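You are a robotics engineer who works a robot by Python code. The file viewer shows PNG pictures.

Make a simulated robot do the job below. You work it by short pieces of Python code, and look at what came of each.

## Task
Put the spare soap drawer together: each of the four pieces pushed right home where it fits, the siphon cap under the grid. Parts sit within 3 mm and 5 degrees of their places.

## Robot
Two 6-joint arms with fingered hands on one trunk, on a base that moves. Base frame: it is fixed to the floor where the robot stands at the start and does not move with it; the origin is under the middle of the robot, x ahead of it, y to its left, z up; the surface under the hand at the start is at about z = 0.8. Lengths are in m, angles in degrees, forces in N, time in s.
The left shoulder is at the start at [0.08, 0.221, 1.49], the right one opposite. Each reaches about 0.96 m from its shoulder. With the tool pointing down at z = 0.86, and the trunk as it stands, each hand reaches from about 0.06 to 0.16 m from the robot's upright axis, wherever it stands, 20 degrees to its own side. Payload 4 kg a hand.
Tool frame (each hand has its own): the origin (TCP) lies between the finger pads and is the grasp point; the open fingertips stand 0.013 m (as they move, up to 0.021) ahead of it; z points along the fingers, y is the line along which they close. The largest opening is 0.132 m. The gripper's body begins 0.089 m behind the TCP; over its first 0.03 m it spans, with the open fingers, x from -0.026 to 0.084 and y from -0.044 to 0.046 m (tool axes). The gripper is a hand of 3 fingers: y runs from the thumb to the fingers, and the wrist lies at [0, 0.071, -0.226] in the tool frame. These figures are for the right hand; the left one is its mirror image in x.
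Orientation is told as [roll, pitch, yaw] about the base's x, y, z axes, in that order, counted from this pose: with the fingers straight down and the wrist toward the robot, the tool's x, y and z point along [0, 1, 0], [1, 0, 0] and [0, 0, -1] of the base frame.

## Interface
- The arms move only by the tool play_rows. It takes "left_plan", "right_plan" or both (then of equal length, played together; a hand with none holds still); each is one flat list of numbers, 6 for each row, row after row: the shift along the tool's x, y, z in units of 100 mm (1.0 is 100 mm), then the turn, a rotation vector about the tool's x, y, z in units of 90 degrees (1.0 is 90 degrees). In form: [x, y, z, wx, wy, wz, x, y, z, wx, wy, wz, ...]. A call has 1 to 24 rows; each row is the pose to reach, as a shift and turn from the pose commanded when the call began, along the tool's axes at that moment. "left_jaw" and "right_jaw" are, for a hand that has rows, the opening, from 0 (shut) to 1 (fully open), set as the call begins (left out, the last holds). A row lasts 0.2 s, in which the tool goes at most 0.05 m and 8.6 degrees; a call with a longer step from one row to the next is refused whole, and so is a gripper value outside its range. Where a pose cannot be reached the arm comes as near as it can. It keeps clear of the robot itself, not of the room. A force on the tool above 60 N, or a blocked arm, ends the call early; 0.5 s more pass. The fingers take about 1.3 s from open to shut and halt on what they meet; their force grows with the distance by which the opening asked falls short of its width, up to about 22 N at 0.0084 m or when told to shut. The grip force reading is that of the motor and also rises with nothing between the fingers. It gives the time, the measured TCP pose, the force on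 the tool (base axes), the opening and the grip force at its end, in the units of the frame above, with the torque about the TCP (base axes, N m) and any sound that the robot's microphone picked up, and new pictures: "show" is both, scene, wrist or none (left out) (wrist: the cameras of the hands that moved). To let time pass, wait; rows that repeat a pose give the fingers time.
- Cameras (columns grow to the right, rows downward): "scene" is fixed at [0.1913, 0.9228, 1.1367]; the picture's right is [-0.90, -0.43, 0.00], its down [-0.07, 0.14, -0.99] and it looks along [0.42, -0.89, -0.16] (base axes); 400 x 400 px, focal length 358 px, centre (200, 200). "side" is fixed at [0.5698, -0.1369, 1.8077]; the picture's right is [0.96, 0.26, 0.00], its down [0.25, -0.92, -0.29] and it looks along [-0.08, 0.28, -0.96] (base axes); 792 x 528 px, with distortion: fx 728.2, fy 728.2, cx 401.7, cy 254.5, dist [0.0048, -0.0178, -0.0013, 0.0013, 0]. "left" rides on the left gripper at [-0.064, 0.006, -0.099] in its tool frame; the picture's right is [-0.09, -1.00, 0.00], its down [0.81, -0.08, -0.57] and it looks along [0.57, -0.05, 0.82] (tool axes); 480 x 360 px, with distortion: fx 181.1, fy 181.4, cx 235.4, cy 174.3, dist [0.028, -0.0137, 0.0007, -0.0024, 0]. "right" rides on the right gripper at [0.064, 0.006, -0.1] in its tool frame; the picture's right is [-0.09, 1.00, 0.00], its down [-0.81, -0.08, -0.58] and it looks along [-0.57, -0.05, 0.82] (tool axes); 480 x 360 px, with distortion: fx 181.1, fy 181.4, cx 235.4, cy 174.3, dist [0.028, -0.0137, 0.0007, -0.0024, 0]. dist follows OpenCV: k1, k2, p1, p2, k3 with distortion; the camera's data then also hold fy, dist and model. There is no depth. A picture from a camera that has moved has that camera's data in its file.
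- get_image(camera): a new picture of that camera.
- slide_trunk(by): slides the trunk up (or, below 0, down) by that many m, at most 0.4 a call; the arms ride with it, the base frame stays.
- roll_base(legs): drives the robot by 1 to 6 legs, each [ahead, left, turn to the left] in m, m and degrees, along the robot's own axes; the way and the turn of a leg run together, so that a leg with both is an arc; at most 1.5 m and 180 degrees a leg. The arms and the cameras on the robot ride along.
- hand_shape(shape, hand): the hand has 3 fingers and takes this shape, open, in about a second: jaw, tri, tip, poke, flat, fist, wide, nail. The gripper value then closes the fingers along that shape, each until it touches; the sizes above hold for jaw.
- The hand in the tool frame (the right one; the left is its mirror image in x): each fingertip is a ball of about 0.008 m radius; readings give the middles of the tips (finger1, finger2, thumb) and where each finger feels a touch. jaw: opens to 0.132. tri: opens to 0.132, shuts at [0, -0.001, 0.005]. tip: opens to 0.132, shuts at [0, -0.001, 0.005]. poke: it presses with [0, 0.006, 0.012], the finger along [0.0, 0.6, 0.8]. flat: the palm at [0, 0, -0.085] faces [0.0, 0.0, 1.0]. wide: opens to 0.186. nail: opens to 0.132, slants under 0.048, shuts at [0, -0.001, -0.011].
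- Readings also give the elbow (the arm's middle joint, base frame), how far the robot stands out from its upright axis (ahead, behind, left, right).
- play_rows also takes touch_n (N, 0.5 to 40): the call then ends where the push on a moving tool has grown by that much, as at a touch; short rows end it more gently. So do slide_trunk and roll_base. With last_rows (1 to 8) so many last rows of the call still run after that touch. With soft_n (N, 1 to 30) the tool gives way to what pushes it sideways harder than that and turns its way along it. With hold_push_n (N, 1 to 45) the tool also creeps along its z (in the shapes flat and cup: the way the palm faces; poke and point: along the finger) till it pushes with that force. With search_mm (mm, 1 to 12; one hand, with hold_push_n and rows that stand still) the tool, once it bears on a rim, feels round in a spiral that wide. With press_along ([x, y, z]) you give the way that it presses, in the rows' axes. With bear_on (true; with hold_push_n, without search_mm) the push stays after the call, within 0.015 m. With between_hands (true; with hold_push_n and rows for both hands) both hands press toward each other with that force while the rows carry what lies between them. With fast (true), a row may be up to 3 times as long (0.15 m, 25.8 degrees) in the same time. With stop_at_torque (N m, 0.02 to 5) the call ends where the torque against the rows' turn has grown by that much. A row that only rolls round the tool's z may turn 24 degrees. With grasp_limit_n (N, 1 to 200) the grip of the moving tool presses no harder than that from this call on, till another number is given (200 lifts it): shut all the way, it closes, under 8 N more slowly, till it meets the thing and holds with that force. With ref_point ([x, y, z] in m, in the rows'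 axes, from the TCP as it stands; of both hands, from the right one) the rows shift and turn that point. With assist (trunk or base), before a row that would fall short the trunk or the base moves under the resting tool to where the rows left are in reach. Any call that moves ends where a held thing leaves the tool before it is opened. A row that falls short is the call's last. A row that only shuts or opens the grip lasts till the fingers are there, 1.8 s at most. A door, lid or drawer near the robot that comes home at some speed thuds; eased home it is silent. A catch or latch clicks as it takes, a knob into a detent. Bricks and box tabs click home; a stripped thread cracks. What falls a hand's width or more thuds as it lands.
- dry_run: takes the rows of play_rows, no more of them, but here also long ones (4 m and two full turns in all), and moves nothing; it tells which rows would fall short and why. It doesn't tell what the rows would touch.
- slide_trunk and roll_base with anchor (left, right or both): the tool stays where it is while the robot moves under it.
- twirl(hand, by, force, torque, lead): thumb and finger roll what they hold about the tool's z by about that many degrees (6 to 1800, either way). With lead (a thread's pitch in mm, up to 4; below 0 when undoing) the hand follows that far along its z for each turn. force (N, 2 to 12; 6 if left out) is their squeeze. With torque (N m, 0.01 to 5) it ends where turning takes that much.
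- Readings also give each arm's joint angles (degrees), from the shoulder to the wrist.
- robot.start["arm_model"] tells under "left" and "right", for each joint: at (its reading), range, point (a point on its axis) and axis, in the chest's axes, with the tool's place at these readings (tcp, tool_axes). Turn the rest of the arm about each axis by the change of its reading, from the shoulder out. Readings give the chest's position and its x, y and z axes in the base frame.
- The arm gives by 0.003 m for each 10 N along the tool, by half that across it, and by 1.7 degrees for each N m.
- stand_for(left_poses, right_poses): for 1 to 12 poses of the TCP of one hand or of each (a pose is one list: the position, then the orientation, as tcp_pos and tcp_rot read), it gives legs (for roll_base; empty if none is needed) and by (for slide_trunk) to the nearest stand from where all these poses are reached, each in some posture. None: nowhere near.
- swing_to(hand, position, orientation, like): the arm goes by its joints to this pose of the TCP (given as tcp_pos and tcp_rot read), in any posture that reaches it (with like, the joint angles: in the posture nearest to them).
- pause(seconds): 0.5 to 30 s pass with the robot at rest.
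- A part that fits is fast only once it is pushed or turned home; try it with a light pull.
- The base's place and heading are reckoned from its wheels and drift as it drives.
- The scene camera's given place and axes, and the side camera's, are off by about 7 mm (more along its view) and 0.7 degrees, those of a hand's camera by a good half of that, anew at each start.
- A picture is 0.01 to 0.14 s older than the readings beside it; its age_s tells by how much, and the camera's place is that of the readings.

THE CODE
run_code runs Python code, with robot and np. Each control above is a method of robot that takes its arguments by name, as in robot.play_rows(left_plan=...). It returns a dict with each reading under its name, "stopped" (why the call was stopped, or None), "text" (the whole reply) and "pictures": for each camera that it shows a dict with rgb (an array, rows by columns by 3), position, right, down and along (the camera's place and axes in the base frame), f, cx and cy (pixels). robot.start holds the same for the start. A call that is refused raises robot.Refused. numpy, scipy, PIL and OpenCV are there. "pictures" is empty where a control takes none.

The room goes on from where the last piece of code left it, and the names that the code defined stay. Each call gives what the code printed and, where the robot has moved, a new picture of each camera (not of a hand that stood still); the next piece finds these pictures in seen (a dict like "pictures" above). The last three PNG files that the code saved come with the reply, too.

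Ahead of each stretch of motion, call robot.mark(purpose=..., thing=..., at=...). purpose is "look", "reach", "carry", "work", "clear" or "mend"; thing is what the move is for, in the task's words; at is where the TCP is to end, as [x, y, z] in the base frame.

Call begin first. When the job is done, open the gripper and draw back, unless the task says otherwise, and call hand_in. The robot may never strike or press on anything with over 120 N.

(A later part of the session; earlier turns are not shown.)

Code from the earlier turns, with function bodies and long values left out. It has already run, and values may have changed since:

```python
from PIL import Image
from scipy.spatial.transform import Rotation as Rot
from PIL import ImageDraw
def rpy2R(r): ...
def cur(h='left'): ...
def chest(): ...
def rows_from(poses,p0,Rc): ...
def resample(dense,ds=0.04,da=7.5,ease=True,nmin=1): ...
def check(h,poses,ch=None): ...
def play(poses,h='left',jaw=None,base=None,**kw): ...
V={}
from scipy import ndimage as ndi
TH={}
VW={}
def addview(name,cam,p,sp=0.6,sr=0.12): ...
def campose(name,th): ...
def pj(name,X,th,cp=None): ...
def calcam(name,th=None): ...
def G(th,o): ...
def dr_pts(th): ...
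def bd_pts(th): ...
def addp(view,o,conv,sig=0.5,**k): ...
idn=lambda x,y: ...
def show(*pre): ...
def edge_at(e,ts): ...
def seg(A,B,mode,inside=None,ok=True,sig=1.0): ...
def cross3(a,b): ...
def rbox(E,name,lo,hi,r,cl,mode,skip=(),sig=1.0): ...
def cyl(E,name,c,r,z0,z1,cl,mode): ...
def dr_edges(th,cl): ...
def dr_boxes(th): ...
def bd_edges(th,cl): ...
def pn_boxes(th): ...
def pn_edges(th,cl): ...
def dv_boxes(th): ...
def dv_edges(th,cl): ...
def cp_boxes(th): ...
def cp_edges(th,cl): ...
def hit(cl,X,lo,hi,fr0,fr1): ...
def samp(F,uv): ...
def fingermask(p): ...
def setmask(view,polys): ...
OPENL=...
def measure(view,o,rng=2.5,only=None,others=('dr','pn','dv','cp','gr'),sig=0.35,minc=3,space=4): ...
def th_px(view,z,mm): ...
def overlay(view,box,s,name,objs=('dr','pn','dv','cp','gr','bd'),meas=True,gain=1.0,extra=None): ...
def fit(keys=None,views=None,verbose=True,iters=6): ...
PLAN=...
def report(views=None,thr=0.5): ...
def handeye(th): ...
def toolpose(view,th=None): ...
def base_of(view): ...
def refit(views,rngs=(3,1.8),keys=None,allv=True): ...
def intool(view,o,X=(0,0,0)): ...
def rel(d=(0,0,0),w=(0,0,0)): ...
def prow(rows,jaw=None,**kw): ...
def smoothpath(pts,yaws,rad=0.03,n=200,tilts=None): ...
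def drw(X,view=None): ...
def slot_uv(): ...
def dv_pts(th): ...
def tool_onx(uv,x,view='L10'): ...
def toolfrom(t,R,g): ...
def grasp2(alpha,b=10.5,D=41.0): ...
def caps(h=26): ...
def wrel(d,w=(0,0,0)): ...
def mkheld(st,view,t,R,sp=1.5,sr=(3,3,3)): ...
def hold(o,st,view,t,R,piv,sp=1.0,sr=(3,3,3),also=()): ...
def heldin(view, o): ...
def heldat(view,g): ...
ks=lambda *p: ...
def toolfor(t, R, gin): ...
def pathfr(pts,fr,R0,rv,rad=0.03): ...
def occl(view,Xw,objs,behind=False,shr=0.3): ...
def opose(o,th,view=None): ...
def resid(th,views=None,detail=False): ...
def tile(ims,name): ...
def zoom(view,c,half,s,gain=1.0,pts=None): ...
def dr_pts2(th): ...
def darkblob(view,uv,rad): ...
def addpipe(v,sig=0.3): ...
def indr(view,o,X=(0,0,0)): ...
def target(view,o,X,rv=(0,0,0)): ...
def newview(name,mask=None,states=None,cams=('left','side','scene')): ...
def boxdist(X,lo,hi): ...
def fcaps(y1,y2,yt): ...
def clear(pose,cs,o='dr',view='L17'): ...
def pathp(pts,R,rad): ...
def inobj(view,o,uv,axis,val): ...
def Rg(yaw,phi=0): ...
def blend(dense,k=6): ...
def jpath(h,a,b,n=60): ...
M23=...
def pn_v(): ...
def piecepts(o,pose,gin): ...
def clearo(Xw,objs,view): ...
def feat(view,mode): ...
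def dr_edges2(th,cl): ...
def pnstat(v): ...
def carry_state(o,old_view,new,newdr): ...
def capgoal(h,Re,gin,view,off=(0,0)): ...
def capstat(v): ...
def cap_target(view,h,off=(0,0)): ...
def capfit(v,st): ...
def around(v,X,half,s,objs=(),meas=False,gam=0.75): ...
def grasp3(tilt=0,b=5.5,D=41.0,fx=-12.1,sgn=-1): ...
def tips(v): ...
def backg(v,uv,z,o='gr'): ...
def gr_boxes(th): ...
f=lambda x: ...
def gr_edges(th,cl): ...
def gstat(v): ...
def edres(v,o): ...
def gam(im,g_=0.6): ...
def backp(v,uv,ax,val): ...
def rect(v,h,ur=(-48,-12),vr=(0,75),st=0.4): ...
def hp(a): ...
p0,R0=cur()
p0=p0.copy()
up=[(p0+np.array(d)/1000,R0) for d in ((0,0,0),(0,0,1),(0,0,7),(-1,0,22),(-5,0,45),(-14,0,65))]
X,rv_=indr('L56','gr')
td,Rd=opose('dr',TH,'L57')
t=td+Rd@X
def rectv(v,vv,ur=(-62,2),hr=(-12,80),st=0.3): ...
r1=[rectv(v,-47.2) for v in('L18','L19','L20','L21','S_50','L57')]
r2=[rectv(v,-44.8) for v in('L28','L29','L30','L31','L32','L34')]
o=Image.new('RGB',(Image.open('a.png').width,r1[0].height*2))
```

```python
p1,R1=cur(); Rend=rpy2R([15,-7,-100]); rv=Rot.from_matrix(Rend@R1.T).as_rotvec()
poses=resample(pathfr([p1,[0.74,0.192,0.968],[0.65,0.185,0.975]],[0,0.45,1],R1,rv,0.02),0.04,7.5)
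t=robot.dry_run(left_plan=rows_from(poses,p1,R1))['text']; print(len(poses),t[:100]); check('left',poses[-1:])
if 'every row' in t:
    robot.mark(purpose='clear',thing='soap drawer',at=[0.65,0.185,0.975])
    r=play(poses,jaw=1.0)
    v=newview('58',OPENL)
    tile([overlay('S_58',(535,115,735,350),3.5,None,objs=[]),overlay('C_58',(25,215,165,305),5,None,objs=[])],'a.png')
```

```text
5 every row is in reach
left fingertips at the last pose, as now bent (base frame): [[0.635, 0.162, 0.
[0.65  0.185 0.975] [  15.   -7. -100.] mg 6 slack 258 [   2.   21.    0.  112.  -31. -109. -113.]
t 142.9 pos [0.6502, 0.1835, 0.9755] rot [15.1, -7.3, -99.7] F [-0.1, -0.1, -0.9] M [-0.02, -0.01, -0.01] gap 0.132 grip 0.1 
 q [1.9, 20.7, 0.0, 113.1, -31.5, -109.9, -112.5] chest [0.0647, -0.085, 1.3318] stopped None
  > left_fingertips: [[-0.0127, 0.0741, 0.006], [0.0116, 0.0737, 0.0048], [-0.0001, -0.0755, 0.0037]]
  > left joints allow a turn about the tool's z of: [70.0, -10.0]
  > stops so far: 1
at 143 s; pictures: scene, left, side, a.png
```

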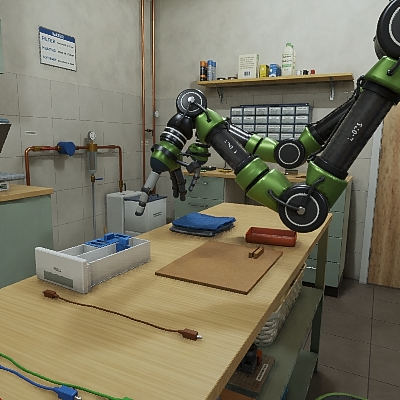

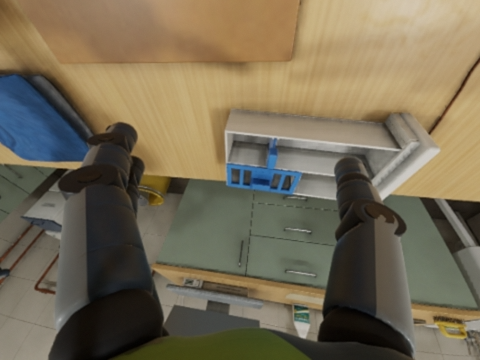

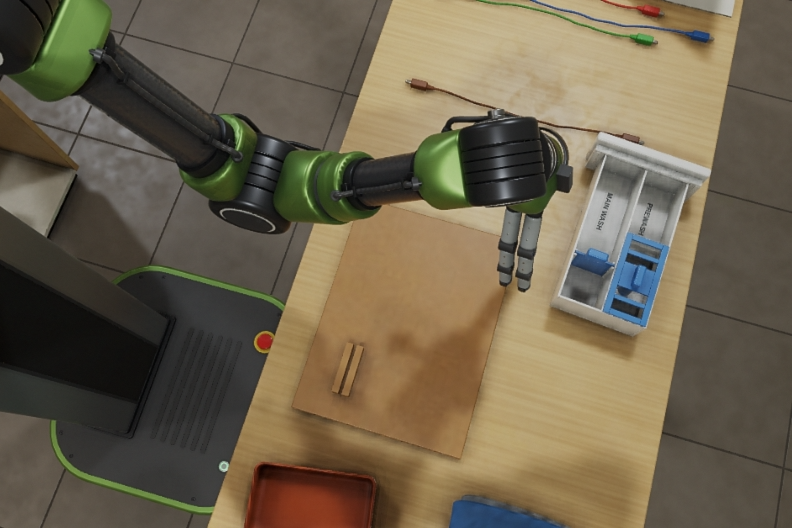

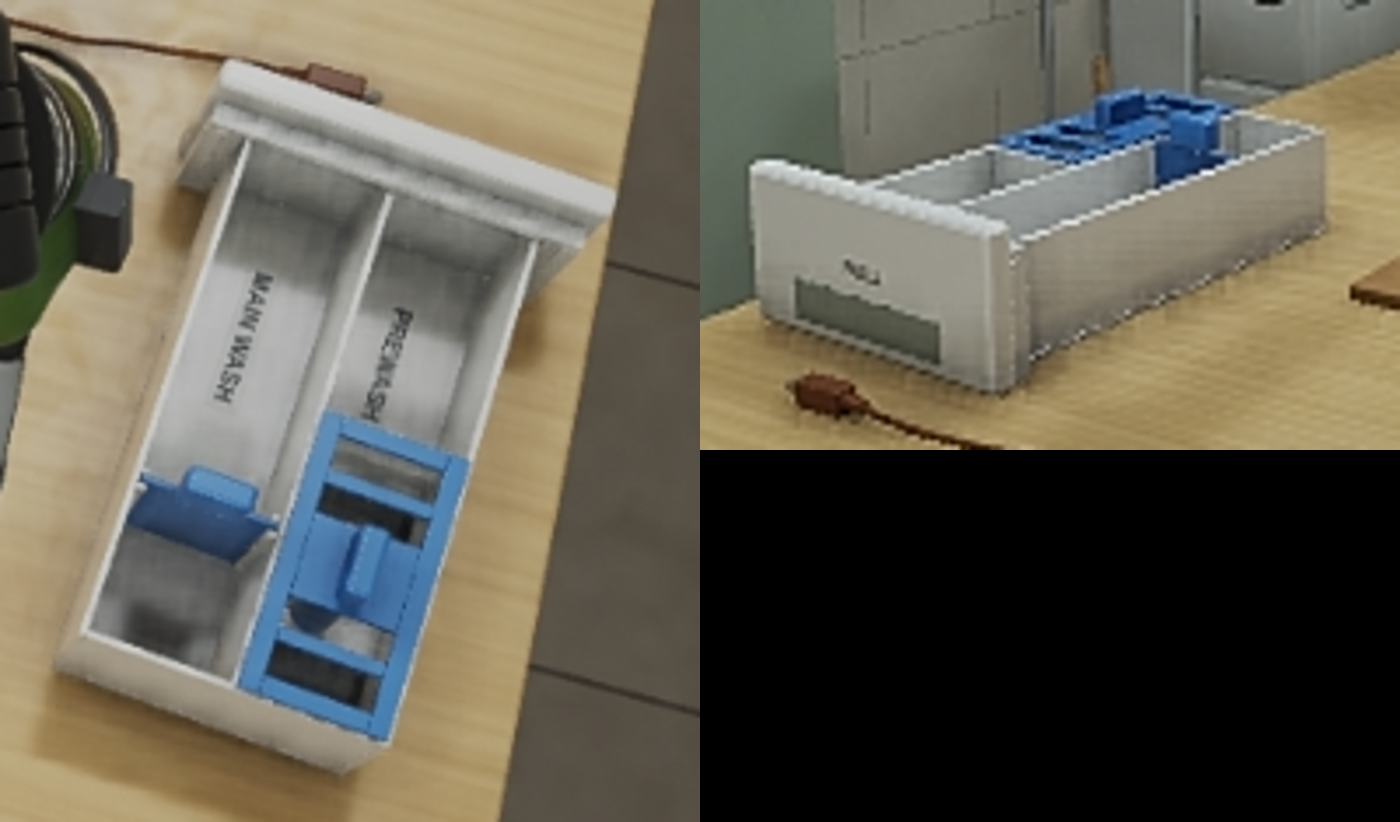

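```python
a0=robot.start['pictures']['side']['rgb']; a1=V['58']['side']['rgb']
d=np.abs(a0.astype(int)-a1.astype(int)).max(2)
tile([Image.fromarray(a0),Image.fromarray(np.clip(d*3,0,255).astype(np.uint8)).convert('RGB')],'a.png')
```

```text
at 143 s; pictures: a.png
```

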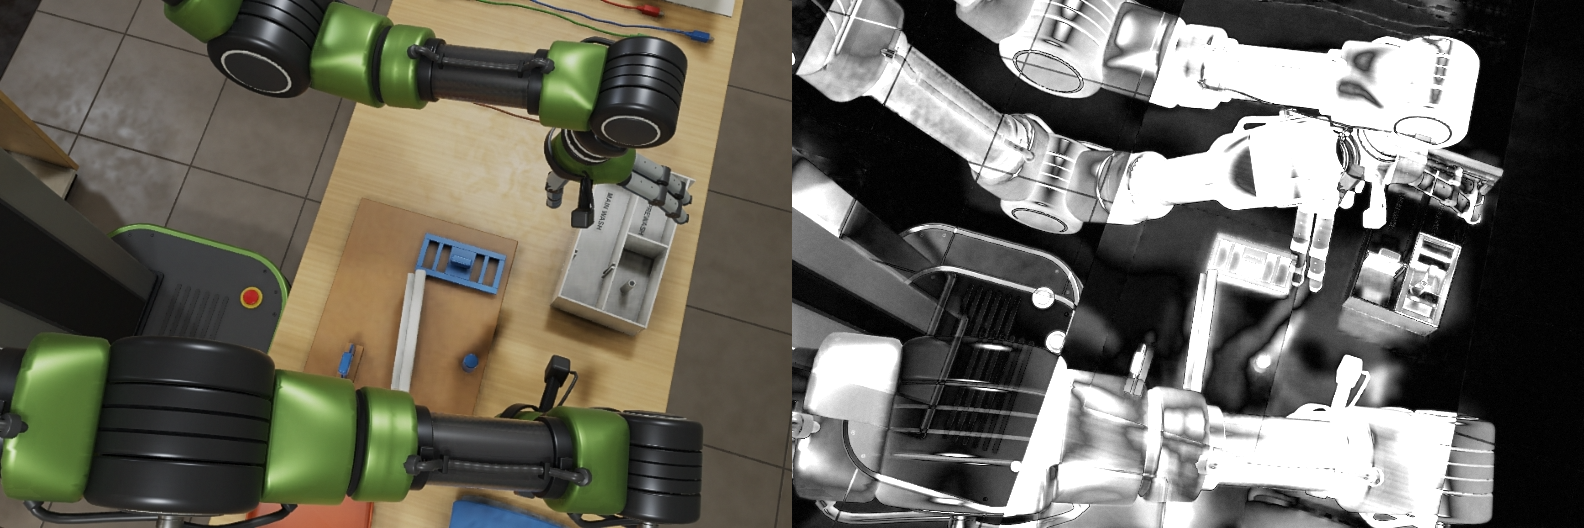

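Request:
hand_in()

```text
Handed in.
```

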